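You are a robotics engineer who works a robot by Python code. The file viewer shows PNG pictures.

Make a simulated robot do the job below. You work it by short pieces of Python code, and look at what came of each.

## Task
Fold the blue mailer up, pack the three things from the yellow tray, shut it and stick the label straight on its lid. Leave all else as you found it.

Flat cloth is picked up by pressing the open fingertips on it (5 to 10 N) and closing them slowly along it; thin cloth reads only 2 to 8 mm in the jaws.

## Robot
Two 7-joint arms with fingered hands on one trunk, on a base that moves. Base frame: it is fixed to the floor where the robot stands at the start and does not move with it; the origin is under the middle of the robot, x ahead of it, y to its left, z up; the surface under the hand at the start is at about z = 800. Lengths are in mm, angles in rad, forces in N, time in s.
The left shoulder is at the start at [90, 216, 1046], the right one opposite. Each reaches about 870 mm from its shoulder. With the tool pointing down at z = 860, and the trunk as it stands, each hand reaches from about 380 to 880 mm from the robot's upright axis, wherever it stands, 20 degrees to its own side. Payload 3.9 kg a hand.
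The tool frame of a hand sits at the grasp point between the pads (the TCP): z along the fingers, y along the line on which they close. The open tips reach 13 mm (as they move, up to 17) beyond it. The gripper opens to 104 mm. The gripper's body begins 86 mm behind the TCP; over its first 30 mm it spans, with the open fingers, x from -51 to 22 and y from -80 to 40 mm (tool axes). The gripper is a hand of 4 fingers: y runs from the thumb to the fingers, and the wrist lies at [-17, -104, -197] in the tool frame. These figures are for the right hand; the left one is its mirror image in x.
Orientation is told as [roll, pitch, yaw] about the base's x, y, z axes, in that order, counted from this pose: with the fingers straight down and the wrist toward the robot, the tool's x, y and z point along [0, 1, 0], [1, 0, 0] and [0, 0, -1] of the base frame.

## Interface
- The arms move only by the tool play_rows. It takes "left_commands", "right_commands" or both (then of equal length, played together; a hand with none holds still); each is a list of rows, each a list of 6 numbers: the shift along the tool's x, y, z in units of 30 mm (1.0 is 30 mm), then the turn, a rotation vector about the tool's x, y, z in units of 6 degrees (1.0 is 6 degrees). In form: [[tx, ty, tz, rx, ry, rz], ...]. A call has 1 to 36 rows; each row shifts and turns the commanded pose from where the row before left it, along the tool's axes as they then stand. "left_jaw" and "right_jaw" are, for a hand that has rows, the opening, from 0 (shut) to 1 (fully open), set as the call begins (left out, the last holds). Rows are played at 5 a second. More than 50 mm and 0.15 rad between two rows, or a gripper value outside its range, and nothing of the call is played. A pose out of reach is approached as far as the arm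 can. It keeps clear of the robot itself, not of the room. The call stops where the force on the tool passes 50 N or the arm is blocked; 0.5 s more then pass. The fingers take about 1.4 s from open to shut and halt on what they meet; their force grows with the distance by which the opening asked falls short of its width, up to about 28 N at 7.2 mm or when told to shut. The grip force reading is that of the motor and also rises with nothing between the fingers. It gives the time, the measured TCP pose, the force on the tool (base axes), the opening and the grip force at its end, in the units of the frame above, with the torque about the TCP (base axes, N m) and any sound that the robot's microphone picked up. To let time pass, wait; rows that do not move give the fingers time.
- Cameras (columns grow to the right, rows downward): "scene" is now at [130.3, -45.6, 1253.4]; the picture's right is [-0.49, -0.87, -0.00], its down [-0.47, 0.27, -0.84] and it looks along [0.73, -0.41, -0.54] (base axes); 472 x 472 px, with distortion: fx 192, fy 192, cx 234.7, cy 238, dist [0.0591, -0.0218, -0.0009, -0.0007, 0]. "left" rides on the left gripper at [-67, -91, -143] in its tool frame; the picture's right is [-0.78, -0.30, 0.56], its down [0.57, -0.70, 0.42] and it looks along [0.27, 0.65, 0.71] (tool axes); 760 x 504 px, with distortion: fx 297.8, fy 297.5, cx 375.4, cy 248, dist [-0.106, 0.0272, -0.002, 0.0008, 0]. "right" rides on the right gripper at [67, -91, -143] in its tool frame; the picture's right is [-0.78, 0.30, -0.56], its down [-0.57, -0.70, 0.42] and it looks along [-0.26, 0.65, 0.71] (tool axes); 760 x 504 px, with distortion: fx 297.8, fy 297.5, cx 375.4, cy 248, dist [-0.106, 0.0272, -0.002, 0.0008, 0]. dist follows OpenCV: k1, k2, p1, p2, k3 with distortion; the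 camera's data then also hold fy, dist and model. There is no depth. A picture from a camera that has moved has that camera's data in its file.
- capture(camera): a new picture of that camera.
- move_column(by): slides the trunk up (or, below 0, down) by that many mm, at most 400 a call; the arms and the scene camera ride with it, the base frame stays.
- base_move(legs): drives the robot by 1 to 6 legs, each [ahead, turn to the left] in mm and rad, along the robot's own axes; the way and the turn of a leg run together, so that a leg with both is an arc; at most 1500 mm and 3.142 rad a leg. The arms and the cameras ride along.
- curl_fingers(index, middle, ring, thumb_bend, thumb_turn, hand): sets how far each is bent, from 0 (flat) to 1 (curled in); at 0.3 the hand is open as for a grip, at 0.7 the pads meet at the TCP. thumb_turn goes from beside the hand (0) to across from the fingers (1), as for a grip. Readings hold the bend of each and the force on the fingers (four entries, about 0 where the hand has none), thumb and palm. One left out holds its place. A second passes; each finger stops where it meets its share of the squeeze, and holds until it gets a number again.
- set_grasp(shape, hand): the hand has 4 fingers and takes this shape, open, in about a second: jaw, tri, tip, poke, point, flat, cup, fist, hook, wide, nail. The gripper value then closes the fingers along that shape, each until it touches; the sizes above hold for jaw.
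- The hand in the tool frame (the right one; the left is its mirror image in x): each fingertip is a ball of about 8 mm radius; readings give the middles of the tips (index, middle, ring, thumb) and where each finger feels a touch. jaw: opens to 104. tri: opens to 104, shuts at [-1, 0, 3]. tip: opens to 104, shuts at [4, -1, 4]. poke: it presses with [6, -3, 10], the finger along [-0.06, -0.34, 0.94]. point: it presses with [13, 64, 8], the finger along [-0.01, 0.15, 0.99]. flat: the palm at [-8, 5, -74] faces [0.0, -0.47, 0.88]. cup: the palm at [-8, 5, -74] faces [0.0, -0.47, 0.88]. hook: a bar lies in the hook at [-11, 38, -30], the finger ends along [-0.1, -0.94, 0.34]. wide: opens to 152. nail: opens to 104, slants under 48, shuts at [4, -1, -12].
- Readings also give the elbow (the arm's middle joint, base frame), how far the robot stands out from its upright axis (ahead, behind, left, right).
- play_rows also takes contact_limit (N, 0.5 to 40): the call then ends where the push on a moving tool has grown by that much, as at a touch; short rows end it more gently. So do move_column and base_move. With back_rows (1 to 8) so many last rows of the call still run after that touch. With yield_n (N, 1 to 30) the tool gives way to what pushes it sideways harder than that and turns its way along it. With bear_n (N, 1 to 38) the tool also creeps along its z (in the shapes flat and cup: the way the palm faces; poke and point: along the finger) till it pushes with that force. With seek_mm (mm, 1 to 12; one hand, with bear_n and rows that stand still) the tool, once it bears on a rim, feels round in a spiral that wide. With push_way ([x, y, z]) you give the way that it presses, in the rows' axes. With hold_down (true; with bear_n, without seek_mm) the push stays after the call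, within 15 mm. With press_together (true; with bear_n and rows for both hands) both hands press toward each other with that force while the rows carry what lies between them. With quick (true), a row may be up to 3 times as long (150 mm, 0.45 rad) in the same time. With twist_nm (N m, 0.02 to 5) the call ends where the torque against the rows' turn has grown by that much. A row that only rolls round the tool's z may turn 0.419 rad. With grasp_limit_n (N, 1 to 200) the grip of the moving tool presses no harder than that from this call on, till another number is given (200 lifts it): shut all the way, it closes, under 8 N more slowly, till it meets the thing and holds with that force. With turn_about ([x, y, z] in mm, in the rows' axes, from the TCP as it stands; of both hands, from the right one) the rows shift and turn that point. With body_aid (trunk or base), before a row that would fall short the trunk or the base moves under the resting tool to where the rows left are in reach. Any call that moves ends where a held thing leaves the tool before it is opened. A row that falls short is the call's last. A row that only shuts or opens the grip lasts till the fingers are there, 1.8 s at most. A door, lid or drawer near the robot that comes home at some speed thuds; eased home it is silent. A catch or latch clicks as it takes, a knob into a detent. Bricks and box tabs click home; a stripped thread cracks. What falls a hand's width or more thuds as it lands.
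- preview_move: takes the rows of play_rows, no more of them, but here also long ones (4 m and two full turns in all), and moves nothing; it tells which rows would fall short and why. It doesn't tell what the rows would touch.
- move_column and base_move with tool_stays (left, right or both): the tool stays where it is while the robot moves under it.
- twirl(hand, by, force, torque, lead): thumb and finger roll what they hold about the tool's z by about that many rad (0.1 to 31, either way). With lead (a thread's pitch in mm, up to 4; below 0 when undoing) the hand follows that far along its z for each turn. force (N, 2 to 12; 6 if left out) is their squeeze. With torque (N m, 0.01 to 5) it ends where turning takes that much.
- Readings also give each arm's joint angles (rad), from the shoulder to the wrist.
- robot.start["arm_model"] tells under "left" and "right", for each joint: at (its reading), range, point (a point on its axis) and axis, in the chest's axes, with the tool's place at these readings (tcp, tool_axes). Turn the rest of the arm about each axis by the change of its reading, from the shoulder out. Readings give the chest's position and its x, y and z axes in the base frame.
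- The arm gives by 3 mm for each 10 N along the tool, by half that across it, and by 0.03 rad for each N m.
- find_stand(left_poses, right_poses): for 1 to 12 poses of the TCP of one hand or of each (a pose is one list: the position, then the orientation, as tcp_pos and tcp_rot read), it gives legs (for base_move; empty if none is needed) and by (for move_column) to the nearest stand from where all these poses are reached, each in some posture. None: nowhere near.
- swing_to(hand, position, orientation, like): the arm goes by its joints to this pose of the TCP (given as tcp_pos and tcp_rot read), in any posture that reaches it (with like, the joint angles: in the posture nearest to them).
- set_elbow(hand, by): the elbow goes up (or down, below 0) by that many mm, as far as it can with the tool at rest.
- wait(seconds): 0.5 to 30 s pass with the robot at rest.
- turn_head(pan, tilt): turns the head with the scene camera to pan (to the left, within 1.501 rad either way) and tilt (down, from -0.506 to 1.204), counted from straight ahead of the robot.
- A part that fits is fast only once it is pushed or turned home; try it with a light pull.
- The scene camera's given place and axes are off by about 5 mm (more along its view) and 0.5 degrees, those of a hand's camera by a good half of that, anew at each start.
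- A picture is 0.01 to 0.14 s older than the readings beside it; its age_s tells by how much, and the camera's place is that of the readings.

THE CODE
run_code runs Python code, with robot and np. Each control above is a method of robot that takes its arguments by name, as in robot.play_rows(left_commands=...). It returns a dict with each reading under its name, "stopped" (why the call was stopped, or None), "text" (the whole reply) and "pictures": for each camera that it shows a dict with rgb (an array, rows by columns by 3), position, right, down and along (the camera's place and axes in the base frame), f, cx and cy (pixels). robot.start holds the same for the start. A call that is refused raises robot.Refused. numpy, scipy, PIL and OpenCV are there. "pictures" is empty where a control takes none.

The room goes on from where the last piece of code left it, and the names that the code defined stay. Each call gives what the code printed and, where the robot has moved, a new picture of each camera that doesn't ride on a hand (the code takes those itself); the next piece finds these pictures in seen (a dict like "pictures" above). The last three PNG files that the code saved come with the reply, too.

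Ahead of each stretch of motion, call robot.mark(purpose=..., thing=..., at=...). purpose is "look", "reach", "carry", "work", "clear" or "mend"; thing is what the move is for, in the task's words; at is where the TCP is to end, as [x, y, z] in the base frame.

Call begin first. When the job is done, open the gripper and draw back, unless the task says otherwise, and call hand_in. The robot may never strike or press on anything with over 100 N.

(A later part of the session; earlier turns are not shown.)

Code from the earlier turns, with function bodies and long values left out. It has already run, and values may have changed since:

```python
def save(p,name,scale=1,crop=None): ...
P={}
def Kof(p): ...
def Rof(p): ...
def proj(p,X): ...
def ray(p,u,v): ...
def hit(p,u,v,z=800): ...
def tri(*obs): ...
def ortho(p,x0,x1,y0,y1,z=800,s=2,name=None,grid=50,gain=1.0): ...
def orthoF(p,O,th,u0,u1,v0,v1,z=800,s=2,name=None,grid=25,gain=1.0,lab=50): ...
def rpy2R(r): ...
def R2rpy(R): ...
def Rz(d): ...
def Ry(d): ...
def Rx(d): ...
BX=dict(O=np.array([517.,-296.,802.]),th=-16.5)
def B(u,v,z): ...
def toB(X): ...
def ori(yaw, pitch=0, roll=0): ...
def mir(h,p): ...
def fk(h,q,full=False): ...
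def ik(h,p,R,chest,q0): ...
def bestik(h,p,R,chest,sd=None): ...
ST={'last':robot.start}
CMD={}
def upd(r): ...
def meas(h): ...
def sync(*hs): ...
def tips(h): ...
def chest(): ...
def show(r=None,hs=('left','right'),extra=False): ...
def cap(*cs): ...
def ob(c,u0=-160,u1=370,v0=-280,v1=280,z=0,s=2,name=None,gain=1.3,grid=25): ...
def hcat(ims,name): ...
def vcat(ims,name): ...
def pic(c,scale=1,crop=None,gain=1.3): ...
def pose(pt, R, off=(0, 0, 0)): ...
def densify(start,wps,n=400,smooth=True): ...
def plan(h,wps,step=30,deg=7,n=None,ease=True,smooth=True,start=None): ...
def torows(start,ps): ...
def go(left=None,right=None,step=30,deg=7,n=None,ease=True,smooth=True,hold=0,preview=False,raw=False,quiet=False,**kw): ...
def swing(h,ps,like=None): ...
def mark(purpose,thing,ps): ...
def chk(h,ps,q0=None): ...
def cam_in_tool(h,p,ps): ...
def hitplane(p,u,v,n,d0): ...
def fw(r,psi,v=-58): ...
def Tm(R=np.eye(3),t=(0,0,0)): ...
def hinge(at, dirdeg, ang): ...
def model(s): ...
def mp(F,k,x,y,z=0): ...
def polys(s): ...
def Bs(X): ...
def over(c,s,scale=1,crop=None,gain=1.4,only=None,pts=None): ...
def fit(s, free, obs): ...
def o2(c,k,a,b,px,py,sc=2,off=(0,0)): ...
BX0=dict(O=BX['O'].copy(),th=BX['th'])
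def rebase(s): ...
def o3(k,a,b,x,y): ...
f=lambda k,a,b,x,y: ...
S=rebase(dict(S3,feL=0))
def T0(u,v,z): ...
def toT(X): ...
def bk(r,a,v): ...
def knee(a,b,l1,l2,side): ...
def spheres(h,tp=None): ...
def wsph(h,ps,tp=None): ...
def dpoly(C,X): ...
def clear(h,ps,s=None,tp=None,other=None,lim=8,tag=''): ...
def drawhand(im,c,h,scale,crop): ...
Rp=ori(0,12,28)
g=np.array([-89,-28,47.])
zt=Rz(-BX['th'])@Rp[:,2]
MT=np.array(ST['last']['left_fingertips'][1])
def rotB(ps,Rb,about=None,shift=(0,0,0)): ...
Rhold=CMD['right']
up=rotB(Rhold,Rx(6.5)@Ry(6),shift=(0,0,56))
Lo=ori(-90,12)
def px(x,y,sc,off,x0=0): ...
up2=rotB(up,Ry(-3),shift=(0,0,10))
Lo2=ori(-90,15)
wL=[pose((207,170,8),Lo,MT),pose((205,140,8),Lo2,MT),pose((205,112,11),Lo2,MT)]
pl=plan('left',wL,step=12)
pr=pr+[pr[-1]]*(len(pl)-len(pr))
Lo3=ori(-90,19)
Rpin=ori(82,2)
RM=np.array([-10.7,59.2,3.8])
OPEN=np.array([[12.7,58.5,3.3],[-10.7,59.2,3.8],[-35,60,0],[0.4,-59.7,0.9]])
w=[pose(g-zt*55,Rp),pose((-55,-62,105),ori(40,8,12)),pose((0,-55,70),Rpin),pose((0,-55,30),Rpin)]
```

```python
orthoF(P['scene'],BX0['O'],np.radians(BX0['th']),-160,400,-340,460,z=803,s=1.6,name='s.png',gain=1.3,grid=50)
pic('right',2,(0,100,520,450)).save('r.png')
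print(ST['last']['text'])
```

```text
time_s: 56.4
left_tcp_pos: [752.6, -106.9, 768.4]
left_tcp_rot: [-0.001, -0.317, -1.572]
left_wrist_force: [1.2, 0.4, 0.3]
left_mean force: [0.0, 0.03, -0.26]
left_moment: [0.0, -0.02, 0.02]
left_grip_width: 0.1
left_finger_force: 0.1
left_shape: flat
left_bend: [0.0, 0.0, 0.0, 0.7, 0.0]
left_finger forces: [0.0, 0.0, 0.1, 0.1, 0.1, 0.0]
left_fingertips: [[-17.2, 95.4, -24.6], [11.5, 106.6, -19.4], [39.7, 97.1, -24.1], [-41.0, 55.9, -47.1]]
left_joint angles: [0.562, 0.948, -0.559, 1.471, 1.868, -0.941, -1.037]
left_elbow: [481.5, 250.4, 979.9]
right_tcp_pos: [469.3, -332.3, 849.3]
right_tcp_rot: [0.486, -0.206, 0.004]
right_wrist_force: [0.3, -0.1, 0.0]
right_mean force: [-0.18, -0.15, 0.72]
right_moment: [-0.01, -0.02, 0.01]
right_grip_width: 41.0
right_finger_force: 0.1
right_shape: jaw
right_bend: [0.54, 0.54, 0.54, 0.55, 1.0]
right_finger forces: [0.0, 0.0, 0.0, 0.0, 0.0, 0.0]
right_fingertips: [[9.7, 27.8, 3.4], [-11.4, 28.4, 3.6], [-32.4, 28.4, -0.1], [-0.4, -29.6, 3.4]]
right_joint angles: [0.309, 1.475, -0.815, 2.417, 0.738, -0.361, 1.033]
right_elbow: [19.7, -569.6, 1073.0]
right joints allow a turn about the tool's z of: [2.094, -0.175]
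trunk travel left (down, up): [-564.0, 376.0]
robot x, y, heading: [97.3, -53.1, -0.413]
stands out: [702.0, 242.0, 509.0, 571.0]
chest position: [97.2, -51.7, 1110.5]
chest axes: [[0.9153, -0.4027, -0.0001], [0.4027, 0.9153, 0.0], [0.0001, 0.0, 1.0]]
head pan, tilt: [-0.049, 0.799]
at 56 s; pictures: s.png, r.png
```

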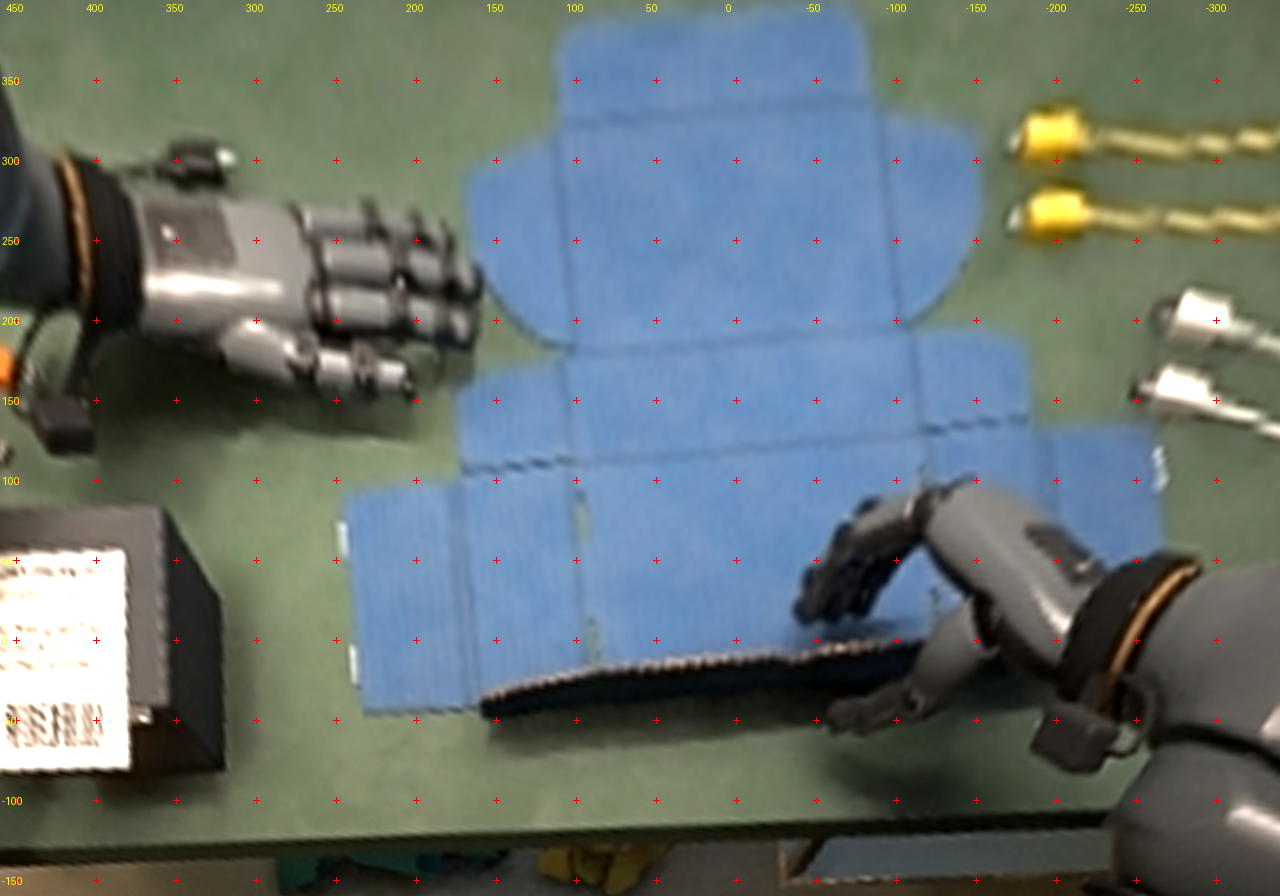

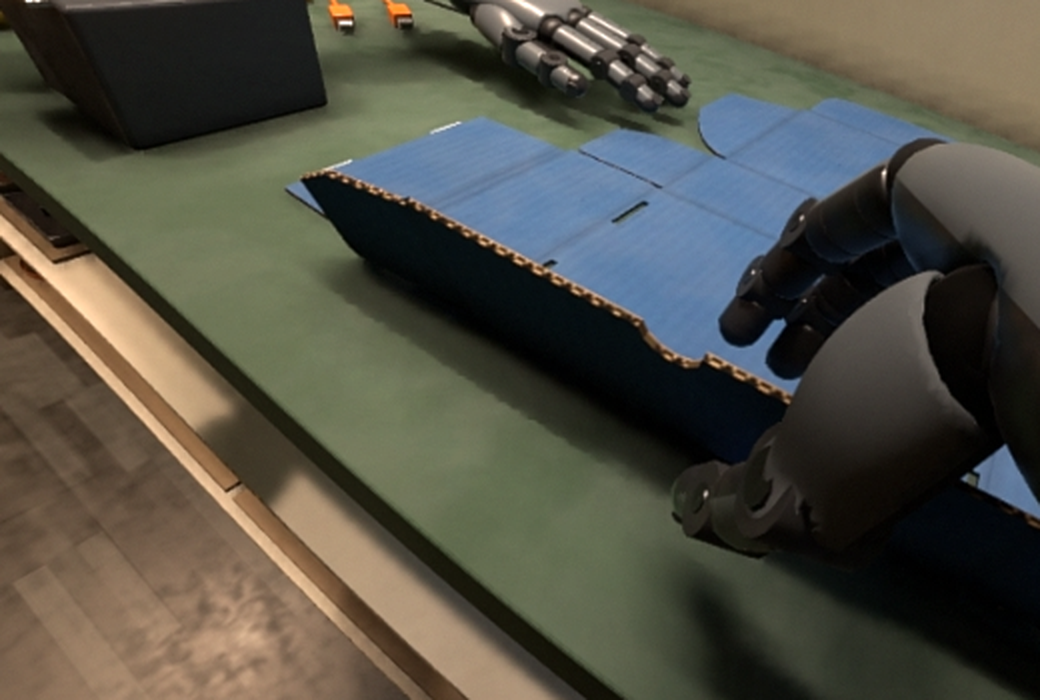

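```python
def forearm(h,ps,q0=None):
    q0=np.array(ST['last'][h+'_joint angles']) if q0 is None else q0
    q,e,pts=ik(h,ps[0],ps[1],chest(),q0);el=np.array(ST['last'][h+'_elbow'])
    for nm,E in (('ik',pts[3]),('now',el)):
        T=toT(np.linspace(pts[5],E,20));d=np.linalg.norm(np.maximum(np.maximum(np.array([-80,319,-3])-T,T-np.array([24,437,70])),0),axis=1)-48
        print('   forearm',nm,'err %.0f'%e,'disp %.0f'%d.min(),'wrist',toB(pts[5]).round())
FLAT=mir('left',ST['last']['left_fingertips']); IT=np.array(ST['last']['left_fingertips'][0]); MT=np.array(ST['last']['left_fingertips'][1])
forearm('left',CMD['left'])
for p,pt in [((205,70,60),31),((200,70,70),35)]:
    ps=pose(p,ori(-90,pt),MT);clear('left',ps,None,FLAT,lim=30);forearm('left',ps)
Lpre=pose((207,182,9),Lo,MT)
mark('mend','blue mailer lid',Lpre)
r=go(left=[Lpre],step=25)
r=go(right=[Rhold],right_jaw=0.0,hold=1)
cap()
hcat([over('left',S),over('right',S)],'l.png')
```

```text
forearm ik err 0 disp 6 wrist [210. 362. 117.]
   forearm now err 0 disp 19 wrist [210. 362. 117.]
 left [194. 151. -12.] ['table:thenar 27', 'dispenser:cam 26']
   forearm ik err 0 disp -10 wrist [210. 342. 103.]
   forearm now err 0 disp 10 wrist [210. 342. 103.]
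 left [188. 146.  -7.] ['dispenser:cam 21']
   forearm ik err 0 disp -24 wrist [205. 344.  94.]
   forearm now err 0 disp 3 wrist [205. 344.  94.]
t 58.1 stopped: None
   left joints allow a turn about the tool's z of : [2.269, -0.524]
left tcpB [195.7 281.2 -30. ] err [ 0.2 -1.1  2.1] 0.3deg F [-0.4  0.1 -0.1] w 0.1 ff [0.0, 0.0, 0.0, 0.0, 0.0, 0.1] q [ 0.49  1.1  -0.52  1.52  1.9  -1.02 -1.06]
   tips [[178.2, 192.8, 13.5], [206.8, 180.7, 10.7], [235.1, 190.9, 13.4], [154.5, 236.2, 27.4]] elbow [-86. 595. 203.]
t 59.0 stopped: None
   right joints allow a turn about the tool's z of : [2.094, -0.175]
right tcpB [-88.5 -28.1  46.8] err [ 0.5 -0.1 -0.2] 0.3deg F [-0.3  0.   0. ] w 23.1 ff [0.1, 0.0, 0.0, 0.0, 0.0, 0.0] q [ 0.31  1.47 -0.82  2.41  0.74 -0.36  1.03]
   tips [[-70.1, -18.0, 51.4], [-69.8, -35.3, 41.7], [-69.1, -55.1, 36.2], [-108.2, -26.7, 40.9]] elbow [-542. -260.  272.]
at 59 s; pictures: scene, l.png
```

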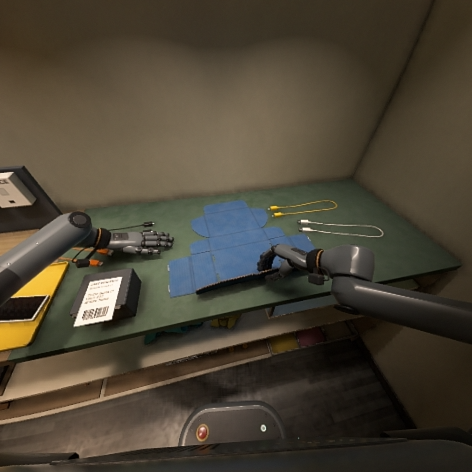

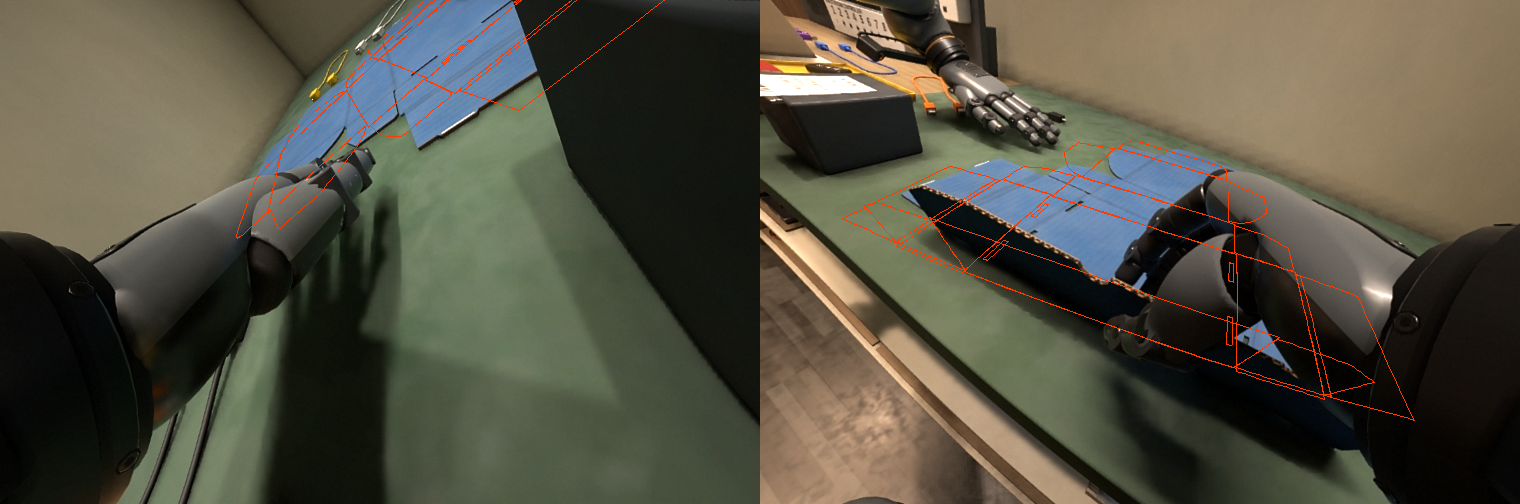

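```python
clear('left',CMD['left'],None,FLAT,lim=30)
r=robot.capture(camera='right');upd(r);show(r,('right',))
cap()
hcat([over('left',S),over('right',S)],'l.png')
```

```text
left [196. 282. -32.] ['table:middle2 4', 'dispenser:cam 11']
t None stopped: None
   taken : 
right tcpB [-88.5 -28.1  46.8] err [ 0.5 -0.1 -0.2] 0.3deg F [-0.3  0.   0. ] w 23.1 ff [0.1, 0.0, 0.0, 0.0, 0.0, 0.0] q [ 0.31  1.47 -0.82  2.41  0.74 -0.36  1.03]
   tips [[-70.1, -18.0, 51.4], [-69.8, -35.3, 41.7], [-69.1, -55.1, 36.2], [-108.2, -26.7, 40.9]] elbow [-542. -260.  272.]
at 60 s; pictures: l.png
```

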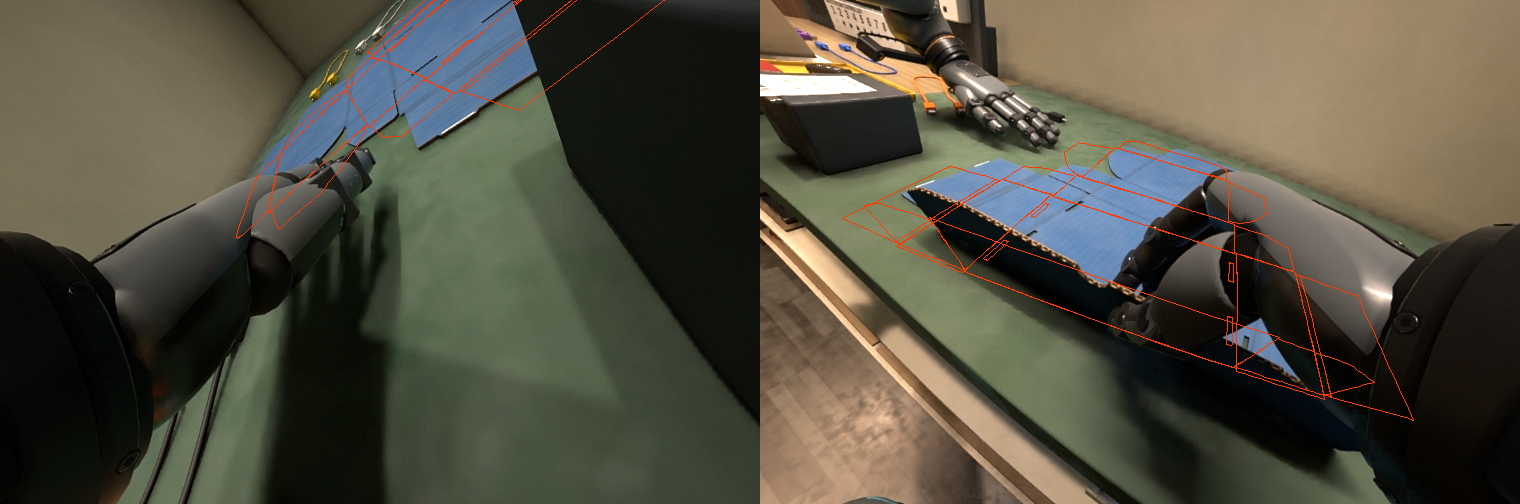

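```python
hcat([pic('left',3,(330,0,560,180),1.5),pic('right',3,(120,130,440,300),1.5)],'l.png')
```

```text
at 60 s; pictures: l.png
```

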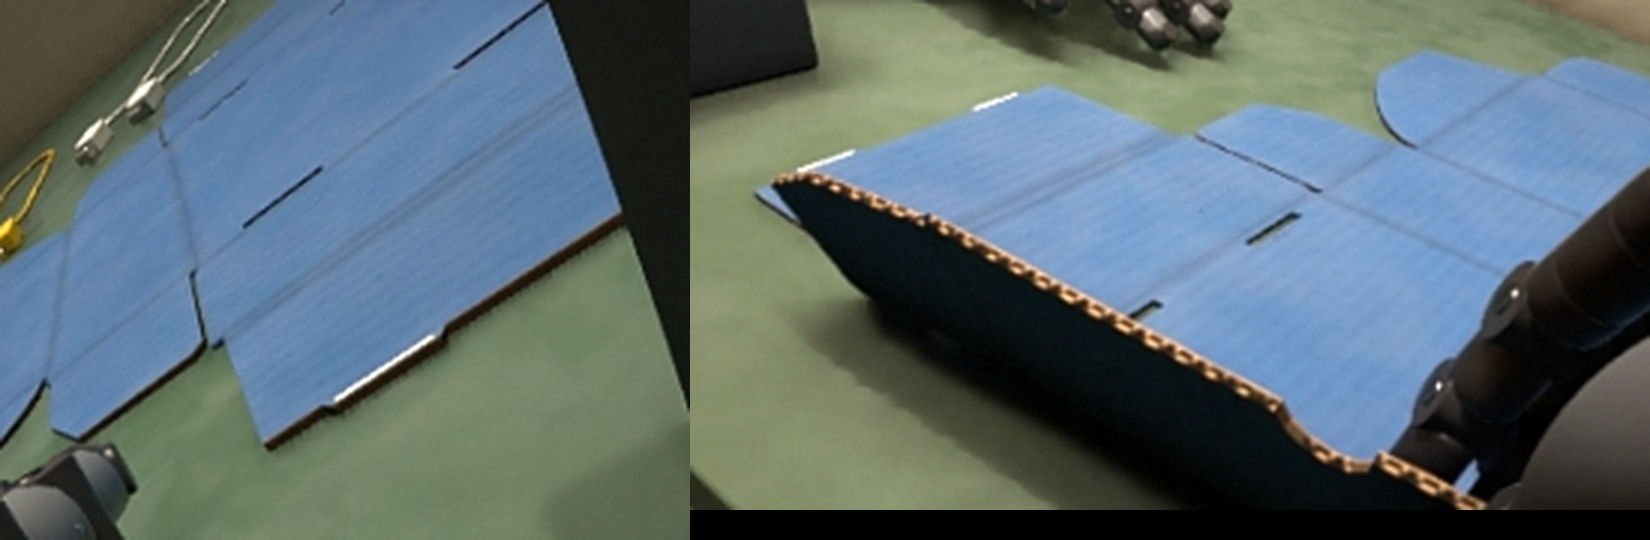

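```python
def OB(c,sc,off,x0=0): return lambda k,a,b,x,y:(c,k,a,b,*px(x,y,sc,off,x0))
l=OB('left',3,(330,0));rr=OB('right',3,(120,130),690)
obs=[l('iL',66.5,-69,264,443),l('base',73.5,110.5,193,271),l('lid',0,102,46,381),l('base',54,106.5,245,226),l('base',24,106.5,322,168),
rr('iL',66.5,-69,1049,85),rr('base',73.5,110.5,1322,190),rr('lid',0,102,1417,146),rr('iL',66.5,69,754,193),rr('dL',59,118,1425,51),rr('f',67.5,-10,1281,402)]
S4=fit(dict(S,yaw=-12),['u','v','yaw','f'],obs)
S=rebase(S4)
for nm,p,o in [('pre',(207,182,9),(-82,12)),('in',(205,112,11),(-82,15)),('up',(203,108,58),(-82,29)),('deep',(200,70,62),(-82,31))]:
    ps=pose(p,ori(*o),MT);clear('left',ps,None,FLAT,lim=30,tag=nm);forearm('left',ps)
print(toB(CMD['left'][0]+CMD['left'][1]@MT))
```

```text
{'u': 7.0, 'v': -27.7, 'yaw': -12.5, 'f': 66.4} res [-14.1   4.8  -4.4   0.8  -3.3  -0.9  -6.7   3.   -7.6   3.4  11.3   2.2   6.9   3.7   7.3   4.   12.6   0.6 -86.6  49.    9.    6.7]
frame {'O': array([ 567.4, -332.9,  803. ]), 'th': -12.2}
pre left [182. 280. -32.] ['table:middle2 4']
   forearm ik err 0 disp 39 wrist [178. 424. 138.]
   forearm now err 0 disp 52 wrist [178. 424. 138.]
in left [180. 207. -35.] ['table:thenar 4']
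   forearm ik err 0 disp 31 wrist [175. 360. 127.]
   forearm now err 0 disp 42 wrist [175. 360. 127.]
up left [180. 189. -11.] ['table:thenar 28']
   forearm ik err 0 disp 8 wrist [171. 377. 111.]
   forearm now err 0 disp 30 wrist [171. 377. 111.]
deep left [177. 149. -10.] ['table:thenar 29']
   forearm ik err 0 disp 7 wrist [167. 340. 105.]
   forearm now err 0 disp 27 wrist [167. 340. 105.]
[149.9 248.    9. ]
at 60 s; pictures: none, as the robot has not moved
```

```python
obs[9]=rr('dL',59,-118,1425,51)
S=rebase(fit(S,['u','v','yaw','f'],obs))
print(toT(BX['O']),toB(CMD['right'][0]))
hcat([over('left',S),over('right',S)],'l.png')
```

```text
{'u': -4.4, 'v': 7.8, 'yaw': 1.2, 'f': 70.2} res [-0.4  3.   1.4 -0.5  0.4 -0.5 -0.5  1.2 -0.5  0.9  1.   1.9 -2.4  2.8 -1.6  2.7  0.1  1.7 -0.8  2.   0.9  0.7]
frame {'O': array([ 564.7, -324.3,  803. ]), 'th': -11.0}
[ 51.8 -11.6   0. ] [-89.8 -27.   47. ]
at 60 s; pictures: l.png
```

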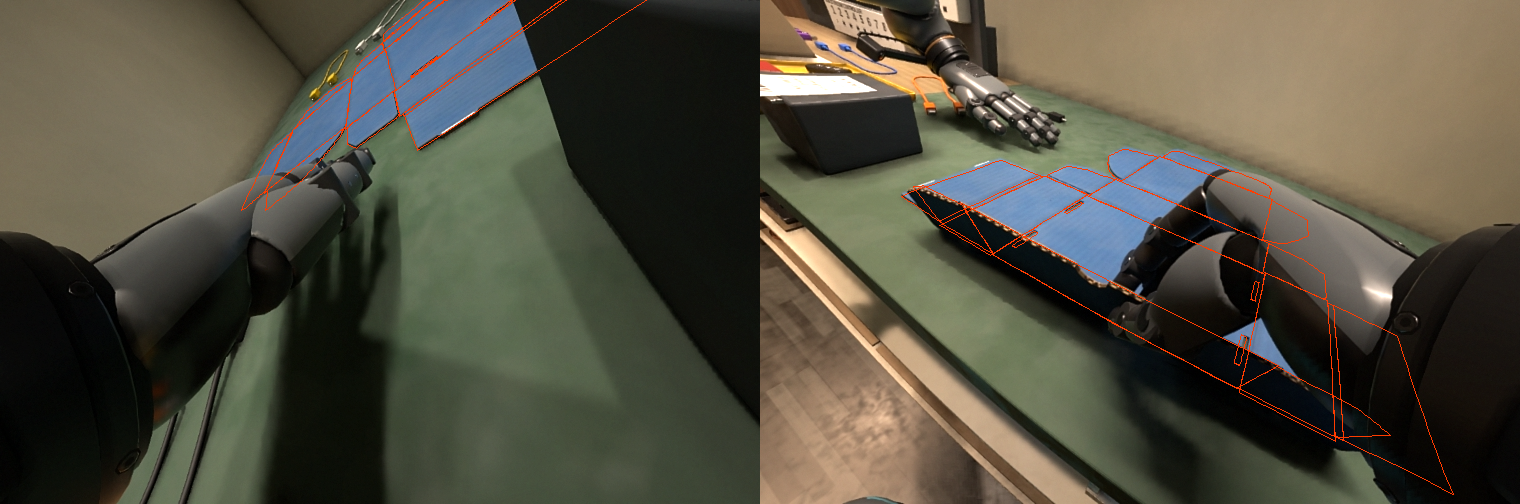

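```python
Rhold=CMD['right']
up=rotB(Rhold,Rx(7)@Ry(3),shift=(0,-4,64))
mark('work','blue mailer (lift it to get under the lid)',up)
r=go(left=[pose((200,180,8),ori(-82,13),MT)],right=[up],step=14,hold=1)
cap()
hcat([pic('left',3,(240,0,480,220),1.6),pic('right',3,(200,100,450,260),1.6)],'l.png')
```

```text
t 61.7 stopped: None
   right_touch : [[7.6, 2.8, 3.0], [-10.5, -0.9, 4.1], [-28.0, -5.1, 1.0], [-1.3, -2.1, 2.5]]
   left joints allow a turn about the tool's z of : [0.698, -3.84]
   right joints allow a turn about the tool's z of : [0.175, 0.0]
left tcpB [173.7 274.9 -34.7] err [-1.1 -2.   0.2] 0.9deg F [-0.1 -0.1  0.4] w 0.1 ff [0.0, 0.1, 0.0, 0.1, 0.1, 0.0] q [ 0.71  0.88 -0.59  1.23  1.84 -1.11 -1.13]
   tips [[168.2, 185.6, 9.9], [198.2, 177.3, 7.1], [224.9, 191.2, 9.5], [139.1, 225.6, 23.5]] elbow [-164.  522.  191.]
right tcpB [-90.1 -29.7 109. ] err [-0.3  1.3 -2. ] 0.5deg F [-1.   0.4 -0.7] w 0.0 ff [14.9, 7.1, 3.8, 0.0, 25.9, 0.1] q [ 0.52  1.68 -0.84  2.48  1.24 -0.26  0.9 ]
   tips [[-84.4, -21.1, 111.6], [-83.9, -35.2, 99.8], [-82.1, -52.5, 92.8], [-97.3, -29.8, 106.1]] elbow [-490. -345.  338.]
at 62 s; pictures: scene, l.png
```

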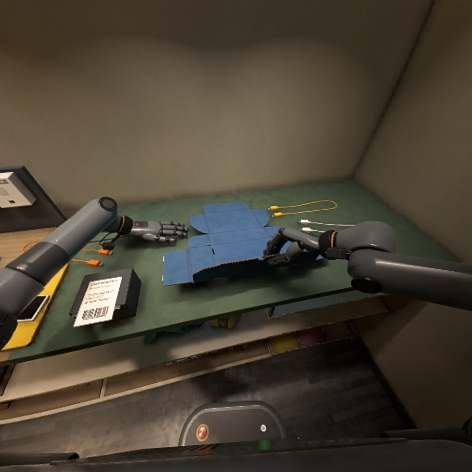

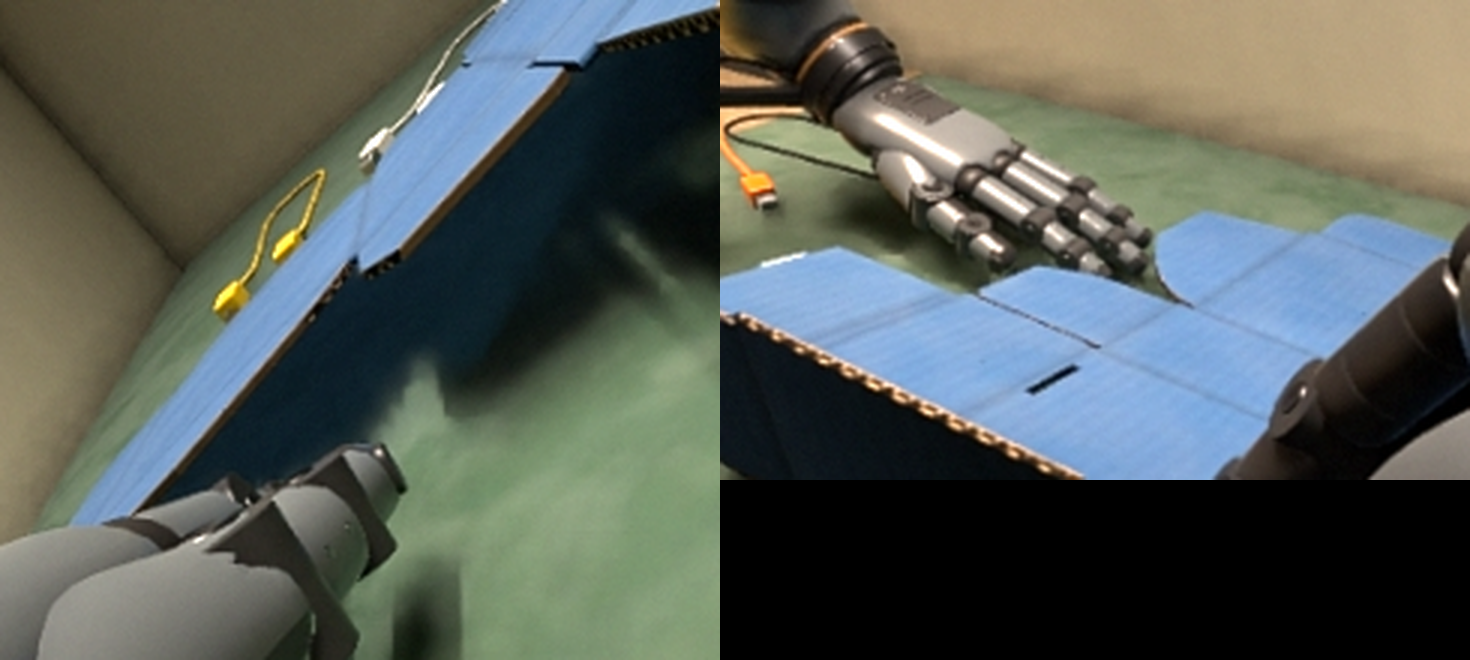

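```python
TT=np.array(ST['last']['left_fingertips'][3]);print(TT)
wL=[pose((205,140,8),ori(-83,15),MT),pose((210,108,17),ori(-84,19),MT),pose((218,78,36),ori(-85,27),MT),pose((222,52,48),ori(-85,31),MT)]
for ps in wL: clear('left',ps,None,FLAT,lim=20)
forearm('left',wL[-1])
mark('reach','blue mailer lid',wL[-1])
r=go(left=wL,step=14,deg=3)
mark('carry','blue mailer (set it down again)',Rhold)
r=go(right=[rotB(Rhold,np.eye(3),shift=(-4,-2,0.5))],step=15)
show(None,('left',))
cap()
hcat([over('left',dict(S,b=20)),over('right',dict(S,b=20))],'l.png')
```

```text
[-41.   55.9 -47.1]
 left [182. 236. -38.] ['table:thenar 1']
 left [189. 201. -36.] ['table:thenar 4']
 left [199. 163. -30.] ['table:thenar 10']
 left [203. 132. -24.] ['table:thenar 15']
   forearm ik err 0 disp 11 wrist [204. 324.  91.]
   forearm now err 0 disp 22 wrist [204. 324.  91.]
t 64.8 stopped: None
   left_touch : [None, [10.9, 79.4, -57.8], None, None]
   right_touch : [[7.8, 2.8, 3.8], [-10.3, -2.8, 4.3], [-27.9, -6.6, 0.9], [-1.1, -2.0, 1.8]]
   left joints allow a turn about the tool's z of : [0.175, -0.524]
left tcpB [201.1 128.5 -24.2] err [-2.3 -3.5 -0.7] 0.6deg F [ 1.3  0.1 -0.4] w 0.1 ff [0.0, 0.7, 0.0, 0.0, 0.0, 0.0] q [ 0.89  0.52 -0.5   0.82  1.95 -1.1  -1.39]
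   tips [[189.4, 57.9, 45.6], [218.9, 48.7, 45.2], [246.3, 60.7, 46.1], [162.1, 101.3, 44.8]] elbow [-126.  415.  177.]
t 66.5 stopped: None
   left_touch : [[-14.4, 43.4, -78.8], None, None, None]
   right_touch : [[8.2, 3.8, 3.9], [-9.7, -1.9, 4.8], [-28.4, -5.8, 0.7], [-0.9, -2.9, 2.0]]
   right joints allow a turn about the tool's z of : [2.094, -0.175]
right tcpB [-94.6 -29.3  47.4] err [-0.8 -0.3 -0.1] 0.4deg F [0.5 0.5 2.6] w 0.0 ff [17.1, 8.9, 3.5, 0.0, 28.1, 0.0] q [ 0.31  1.49 -0.84  2.42  0.7  -0.34  1.06]
   tips [[-89.7, -20.0, 49.1], [-87.6, -35.9, 40.2], [-86.2, -54.2, 34.0], [-101.7, -29.8, 43.2]] elbow [-494. -344.  278.]
left tcpB [202.2 129.9 -24.9] err [-1.3 -2.2 -1.4] 0.6deg F [ 0.1 -0.1 -1.7] w 0.1 ff [0.7, 0.0, 0.0, 0.0, 0.0, 0.0] q [ 0.89  0.52 -0.5   0.81  1.95 -1.1  -1.4 ]
   tips [[191.4, 59.0, 44.5], [219.7, 50.2, 45.8], [247.3, 62.0, 45.4], [163.2, 102.6, 44.1]] elbow [-125.  413.  180.]
at 66 s; pictures: scene, l.png
```

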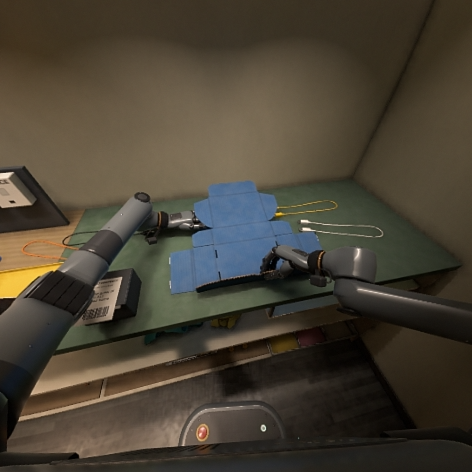

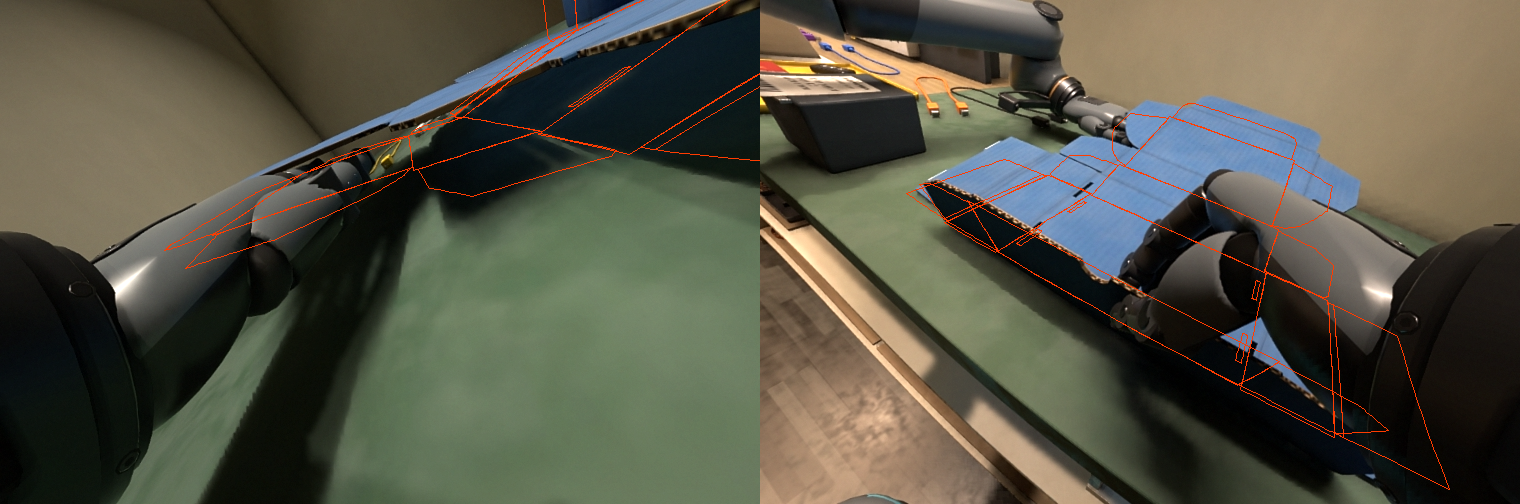

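```python
Rpin=ori(84,2)
mark('reach','blue mailer (hold its floor down)',pose((8,15,8),Rpin,RM))
p,R=CMD['right']
r=go(right=[(p,R)],right_jaw=0.45,quiet=True)
w=[(p-R[:,2]*58,R),pose((-58,-55,112),ori(45,8,12)),pose((-3,-42,75),Rpin),pose((-3,-42,48),Rpin)]
pl=plan('right',w,step=25,deg=7)
r=go(right=pl[:4],raw=True,quiet=True)
r=go(right=pl[4:],raw=True,right_jaw=1.0)
show(None,('left',))
cap()
hcat([over('left',dict(S,b=20)),over('right',dict(S,b=20))],'l.png')
```

```text
t 73.0 stopped: None
   left_touch : [[-17.3, 71.9, -63.2], None, None, None]
   right joints allow a turn about the tool's z of : [3.316, -2.443]
right tcpB [ -3.9 -43.   47. ] err [-0.9 -1.  -1. ] 0.6deg F [0.2 0.4 0.3] w 101.9 ff [0.1, 0.0, 0.0, 0.0, 0.1, 0.0] q [ 1.    1.04 -0.95  1.77  1.9  -1.16 -0.9 ]
   tips [[-9.1, 18.0, 46.0], [14.1, 15.8, 44.0], [38.0, 12.1, 49.1], [-10.5, -103.9, 45.2]] elbow [-323. -299.  261.]
left tcpB [202.5 129.5 -25.2] err [-1.  -2.6 -1.7] 0.6deg F [ 0.8  0.1 -0.1] w 96.0 ff [0.5, 0.0, 0.1, 0.0, 0.0, 0.1] q [ 0.89  0.53 -0.5   0.83  1.95 -1.1  -1.38]
   tips [[192.0, 59.4, 43.6], [220.1, 49.8, 45.3], [247.8, 61.6, 44.9], [163.5, 102.1, 43.7]] elbow [-125.  417.  174.]
at 73 s; pictures: scene, l.png
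```

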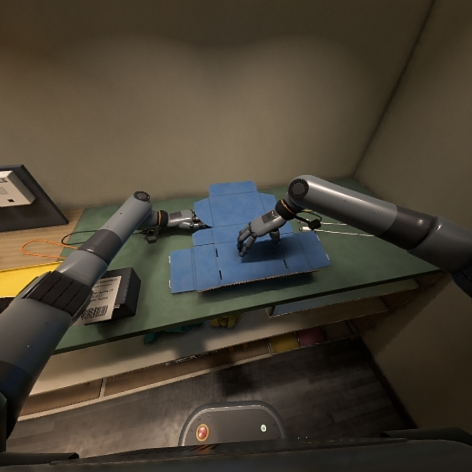

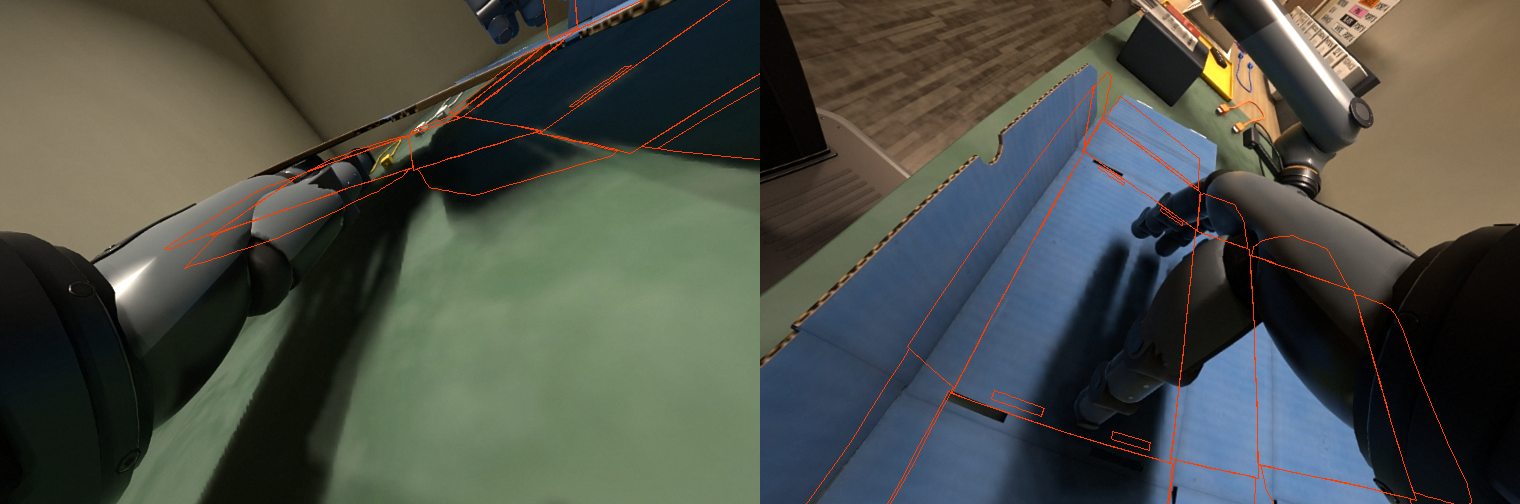

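```python
w=[pose((-22,-42,30),Rpin),pose((-22,-42,-1),Rpin)]
mark('work','blue mailer (hold its floor down)',pose((-22,-42,10),Rpin))
r=go(right=w,step=8,hold=1)
show(None,('left',))
cap()
over('right',dict(S,b=25,u=-14),1.5).save('l.png')
```

```text
t 75.7 stopped: None
   left_touch : [None, None, None, [-49.0, 63.0, -48.7]]
   right_touch : [None, [-9.6, 63.7, 11.8], None, [1.2, -65.5, 7.5]]
   right joints allow a turn about the tool's z of : [3.316, -2.443]
right tcpB [-21.4 -41.5   9.6] err [ 0.6  0.5 10.6] 0.7deg F [-1.7 -4.1 20.1] w 94.0 ff [0.1, 12.7, 0.0, 0.1, 6.9, 0.0] q [ 0.92  1.05 -0.98  1.81  1.86 -1.08 -0.94]
   tips [[-26.8, 19.5, 9.2], [-3.5, 17.4, 7.6], [20.3, 13.7, 13.1], [-27.8, -102.4, 7.4]] elbow [-335. -302.  248.]
left tcpB [201.  129.6 -24.5] err [-2.4 -2.4 -1. ] 0.8deg F [ 0.8  0.4 -3.4] w 0.3 ff [0.0, 0.0, 0.1, 0.0, 3.6, 0.0] q [ 0.89  0.52 -0.5   0.82  1.95 -1.1  -1.4 ]
   tips [[189.2, 58.0, 44.9], [218.4, 49.7, 45.8], [246.0, 61.5, 45.6], [163.8, 101.7, 44.3]] elbow [-126.  413.  176.]
at 76 s; pictures: scene, l.png
```

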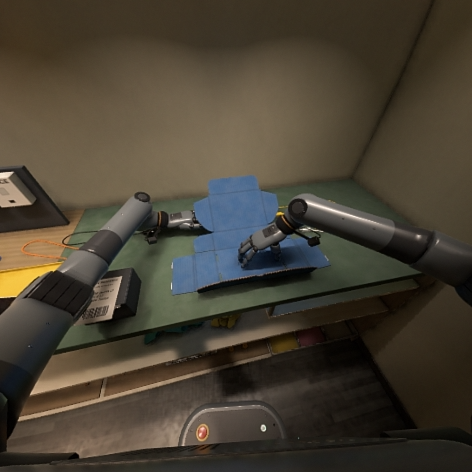

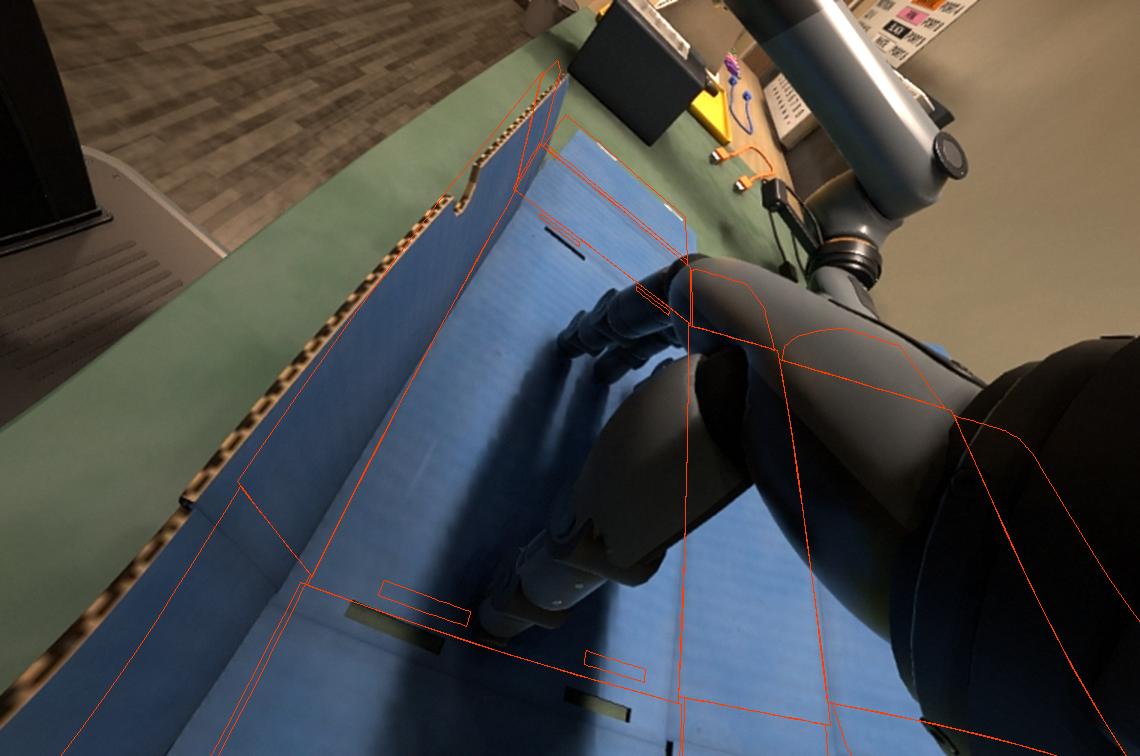

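```python
rr=OB('right',1.5,(0,0))
obs=[rr('base',-54,-104.5,353,601),rr('base',-24,-109,441,654),rr('base',24,-104.5,567,687),rr('base',54,-109,630,722),rr('base',-54,106.5,545,229),rr('base',-24,106.5,585,259),rr('f',67.5,110.5,190,505),rr('f',67.5,10,451,198),rr('iL',66.5,69,578,129)]
S=rebase(fit(dict(S,u=-14,b=25),['u','v','yaw','f'],obs))
show(None)
TT=np.array(ST['last']['left_fingertips'][3])
print('thumb polar',np.hypot(tips('left')[3][0]-73.5,tips('left')[3][2]),np.degrees(np.arctan2(tips('left')[3][2],tips('left')[3][0]-73.5)))
wL=[pose(bk(112,a,v),ori(y,pt),TT) for a,v,y,pt in [(40,95,-86,28),(60,88,-88,24),(75,85,-90,21),(88,85,-90,20)]]
for ps,a in zip(wL,(45,65,80,93)):
    clear('left',ps,dict(S,b=a),FLAT*0+mir('left',ST['last']['left_fingertips']),lim=10);forearm('left',ps);clear('right',meas('right'),dict(S,b=a,lid=10),lim=25)
```

```text
{'u': -13.9, 'v': -11.4, 'yaw': -3.2, 'f': 72.2} res [ 1.4  0.5 -0.8  0.6  0.3 -0.8 -0.7 -0.1 -0.   0.1 -0.6  0.7 -0.4  0.3  1.4 -2.1 -0.2  0.4]
frame {'O': array([ 548.9, -332.8,  803. ]), 'th': -14.2}
left tcpB [206.7 152.8 -24.5] err [-2.3 -2.6 -1. ] 0.8deg F [ 0.8  0.4 -3.4] w 0.3 ff [0.0, 0.0, 0.1, 0.0, 3.6, 0.0] q [ 0.89  0.52 -0.5   0.82  1.95 -1.1  -1.4 ]
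   tips [[198.9, 80.6, 44.9], [228.5, 73.9, 45.8], [255.4, 87.3, 45.6], [171.1, 122.9, 44.3]] elbow [-136.  417.  176.]
right tcpB [ -5.8 -30.5   9.6] err [ 0.6  0.5 10.6] 0.7deg F [-1.5 -4.2 20.1] w 94.0 ff [0.1, 12.7, 0.0, 0.1, 6.9, 0.0] q [ 0.92  1.05 -0.98  1.81  1.86 -1.08 -0.94]
   tips [[-14.6, 30.1, 9.2], [8.8, 29.3, 7.6], [32.7, 27.0, 13.1], [-8.8, -91.6, 7.4]] elbow [-305. -308.  248.]
thumb polar 107.17785910271614 24.420656128998672
 left [196. 125.   4.] ['lid:thumb -1', 'dL:thumb 2']
   forearm ik err 0 disp 32 wrist [200. 311. 129.]
   forearm now err 0 disp 38 wrist [200. 311. 129.]
 right [ -6. -31.  10.] ['table:thumb 2', 'base:thumb -1', 'oR:thumb 14']
 left [167. 122.  31.] ['lid:thumb -1', 'dL:thumb 4']
   forearm ik err 0 disp 46 wrist [178. 297. 168.]
   forearm now err 0 disp 55 wrist [178. 297. 168.]
 right [ -6. -31.  10.] ['table:thumb 2', 'base:thumb -1', 'oR:thumb 14']
 left [141. 121.  44.] ['lid:thumb -1', 'dL:thumb 6']
   forearm ik err 0 disp 53 wrist [158. 289. 190.]
   forearm now err 0 disp 60 wrist [158. 289. 190.]
 right [ -6. -31.  10.] ['table:thumb 2', 'base:thumb -1', 'oR:thumb 14']
 left [116. 122.  49.] ['lid:thumb -1', 'dL:thumb 5']
   forearm ik err 0 disp 52 wrist [133. 287. 197.]
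   forearm now err 0 disp 61 wrist [133. 287. 197.]
 right [ -6. -31.  10.] ['table:thumb 2', 'base:thumb -1', 'lid:wrist 3', 't:wrist 8', 'dR:wrist -6', 'oR:thumb 14']
at 76 s; pictures: none, as the robot has not moved
```

```python
wL=[pose(bk(112,a,v),ori(y,pt),TT) for a,v,y,pt in [(40,95,-85,28),(60,85,-87,24),(80,80,-90,21)]]
mark('work','blue mailer back wall',wL[-1])
r=go(left=wL,step=14,hold=2)
show(None,('right',))
cap()
hcat([over('left',dict(S,b=82,lid=6)),over('right',dict(S,b=82,lid=6))],'l.png')
J6=np.array([[10.7,38.5,4],[-11,39,4.3],[-33,39,0],[0,-39.5,3]])
for o,p in [((88,0),(-28,-211,11)),((88,3),(-28,-211,11)),((80,0),(-30,-211,11))]:
    for b in (110,125,140): clear('right',pose(p,ori(*o)),dict(S,b=b,lid=8),J6,lim=14,tag=str((o,b)))
```

```text
t 79.0 stopped: None
   left_mean force : [2.06, -1.12, 0.57]
   left_touch : [None, None, None, [-49.8, 63.3, -47.0]]
   right_mean force : [-0.02, -2.79, 19.84]
   right_touch : [None, [-7.4, 63.9, 11.9], None, [3.7, -67.4, 7.1]]
   left joints allow a turn about the tool's z of : [1.047, -3.665]
left tcpB [129.8 113.9  47.3] err [-2.1 -1.8  1.1] 0.3deg F [ 2.5 -0.4  0.2] w 0.3 ff [0.0, 0.0, 0.0, 0.0, 1.8, 0.0] q [ 0.85  0.73 -0.66  1.42  1.83 -1.06 -0.94]
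   tips [[112.8, 32.8, 104.1], [141.2, 22.2, 103.0], [169.7, 31.6, 104.1], [89.6, 78.5, 111.5]] elbow [-146.  474.  192.]
right tcpB [ -5.9 -31.    9.8] err [ 0.5 -0.  10.8] 0.7deg F [ 0.7 -3.4 20.2] w 92.8 ff [0.0, 10.6, 0.1, 0.1, 8.9, 0.1] q [ 0.92  1.05 -0.98  1.81  1.85 -1.08 -0.93]
   tips [[-14.6, 29.6, 9.0], [8.1, 30.1, 7.5], [32.7, 26.4, 12.9], [-8.8, -90.8, 8.0]] elbow [-305. -308.  248.]
((88, 0), 110) right [ -28. -211.   11.] ['table:middle2 1', 'oR:middle2 -1', 'sR:middle2 3', 'iR:thumb 0']
((88, 0), 125) right [ -28. -211.   11.] ['table:middle2 1', 'dR:palm 14', 'oR:middle2 -1', 'sR:middle2 3', 'iR:thumb 0']
((88, 0), 140) right [ -28. -211.   11.] ['table:middle2 1', 'beR:ring2 7', 'dR:index1 2', 'oR:middle2 -1', 'sR:middle2 3', 'iR:thumb 0']
((88, 3), 110) right [ -28. -211.   11.] ['table:thumb 0', 'oR:middle2 1', 'sR:middle2 4', 'iR:thumb -2']
((88, 3), 125) right [ -28. -211.   11.] ['table:thumb 0', 'oR:middle2 1', 'sR:middle2 4', 'iR:thumb -2']
((88, 3), 140) right [ -28. -211.   11.] ['table:thumb 0', 'beR:ring2 8', 'dR:middle1 3', 'oR:middle2 1', 'sR:middle2 4', 'iR:thumb -2']
((80, 0), 110) right [ -30. -211.   11.] ['table:middle2 1', 'oR:middle2 -1', 'sR:middle2 1', 'iR:thumb 0']
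((80, 0), 125) right [ -30. -211.   11.] ['table:middle2 1', 'beR:ring1 14', 'oR:middle2 -1', 'sR:middle2 1', 'iR:thumb 0']
((80, 0), 140) right [ -30. -211.   11.] ['table:middle2 1', 'beR:ring1 4', 'dR:index1 0', 'oR:middle2 -1', 'sR:middle2 1', 'iR:thumb 0']
at 79 s; pictures: scene, l.png
```

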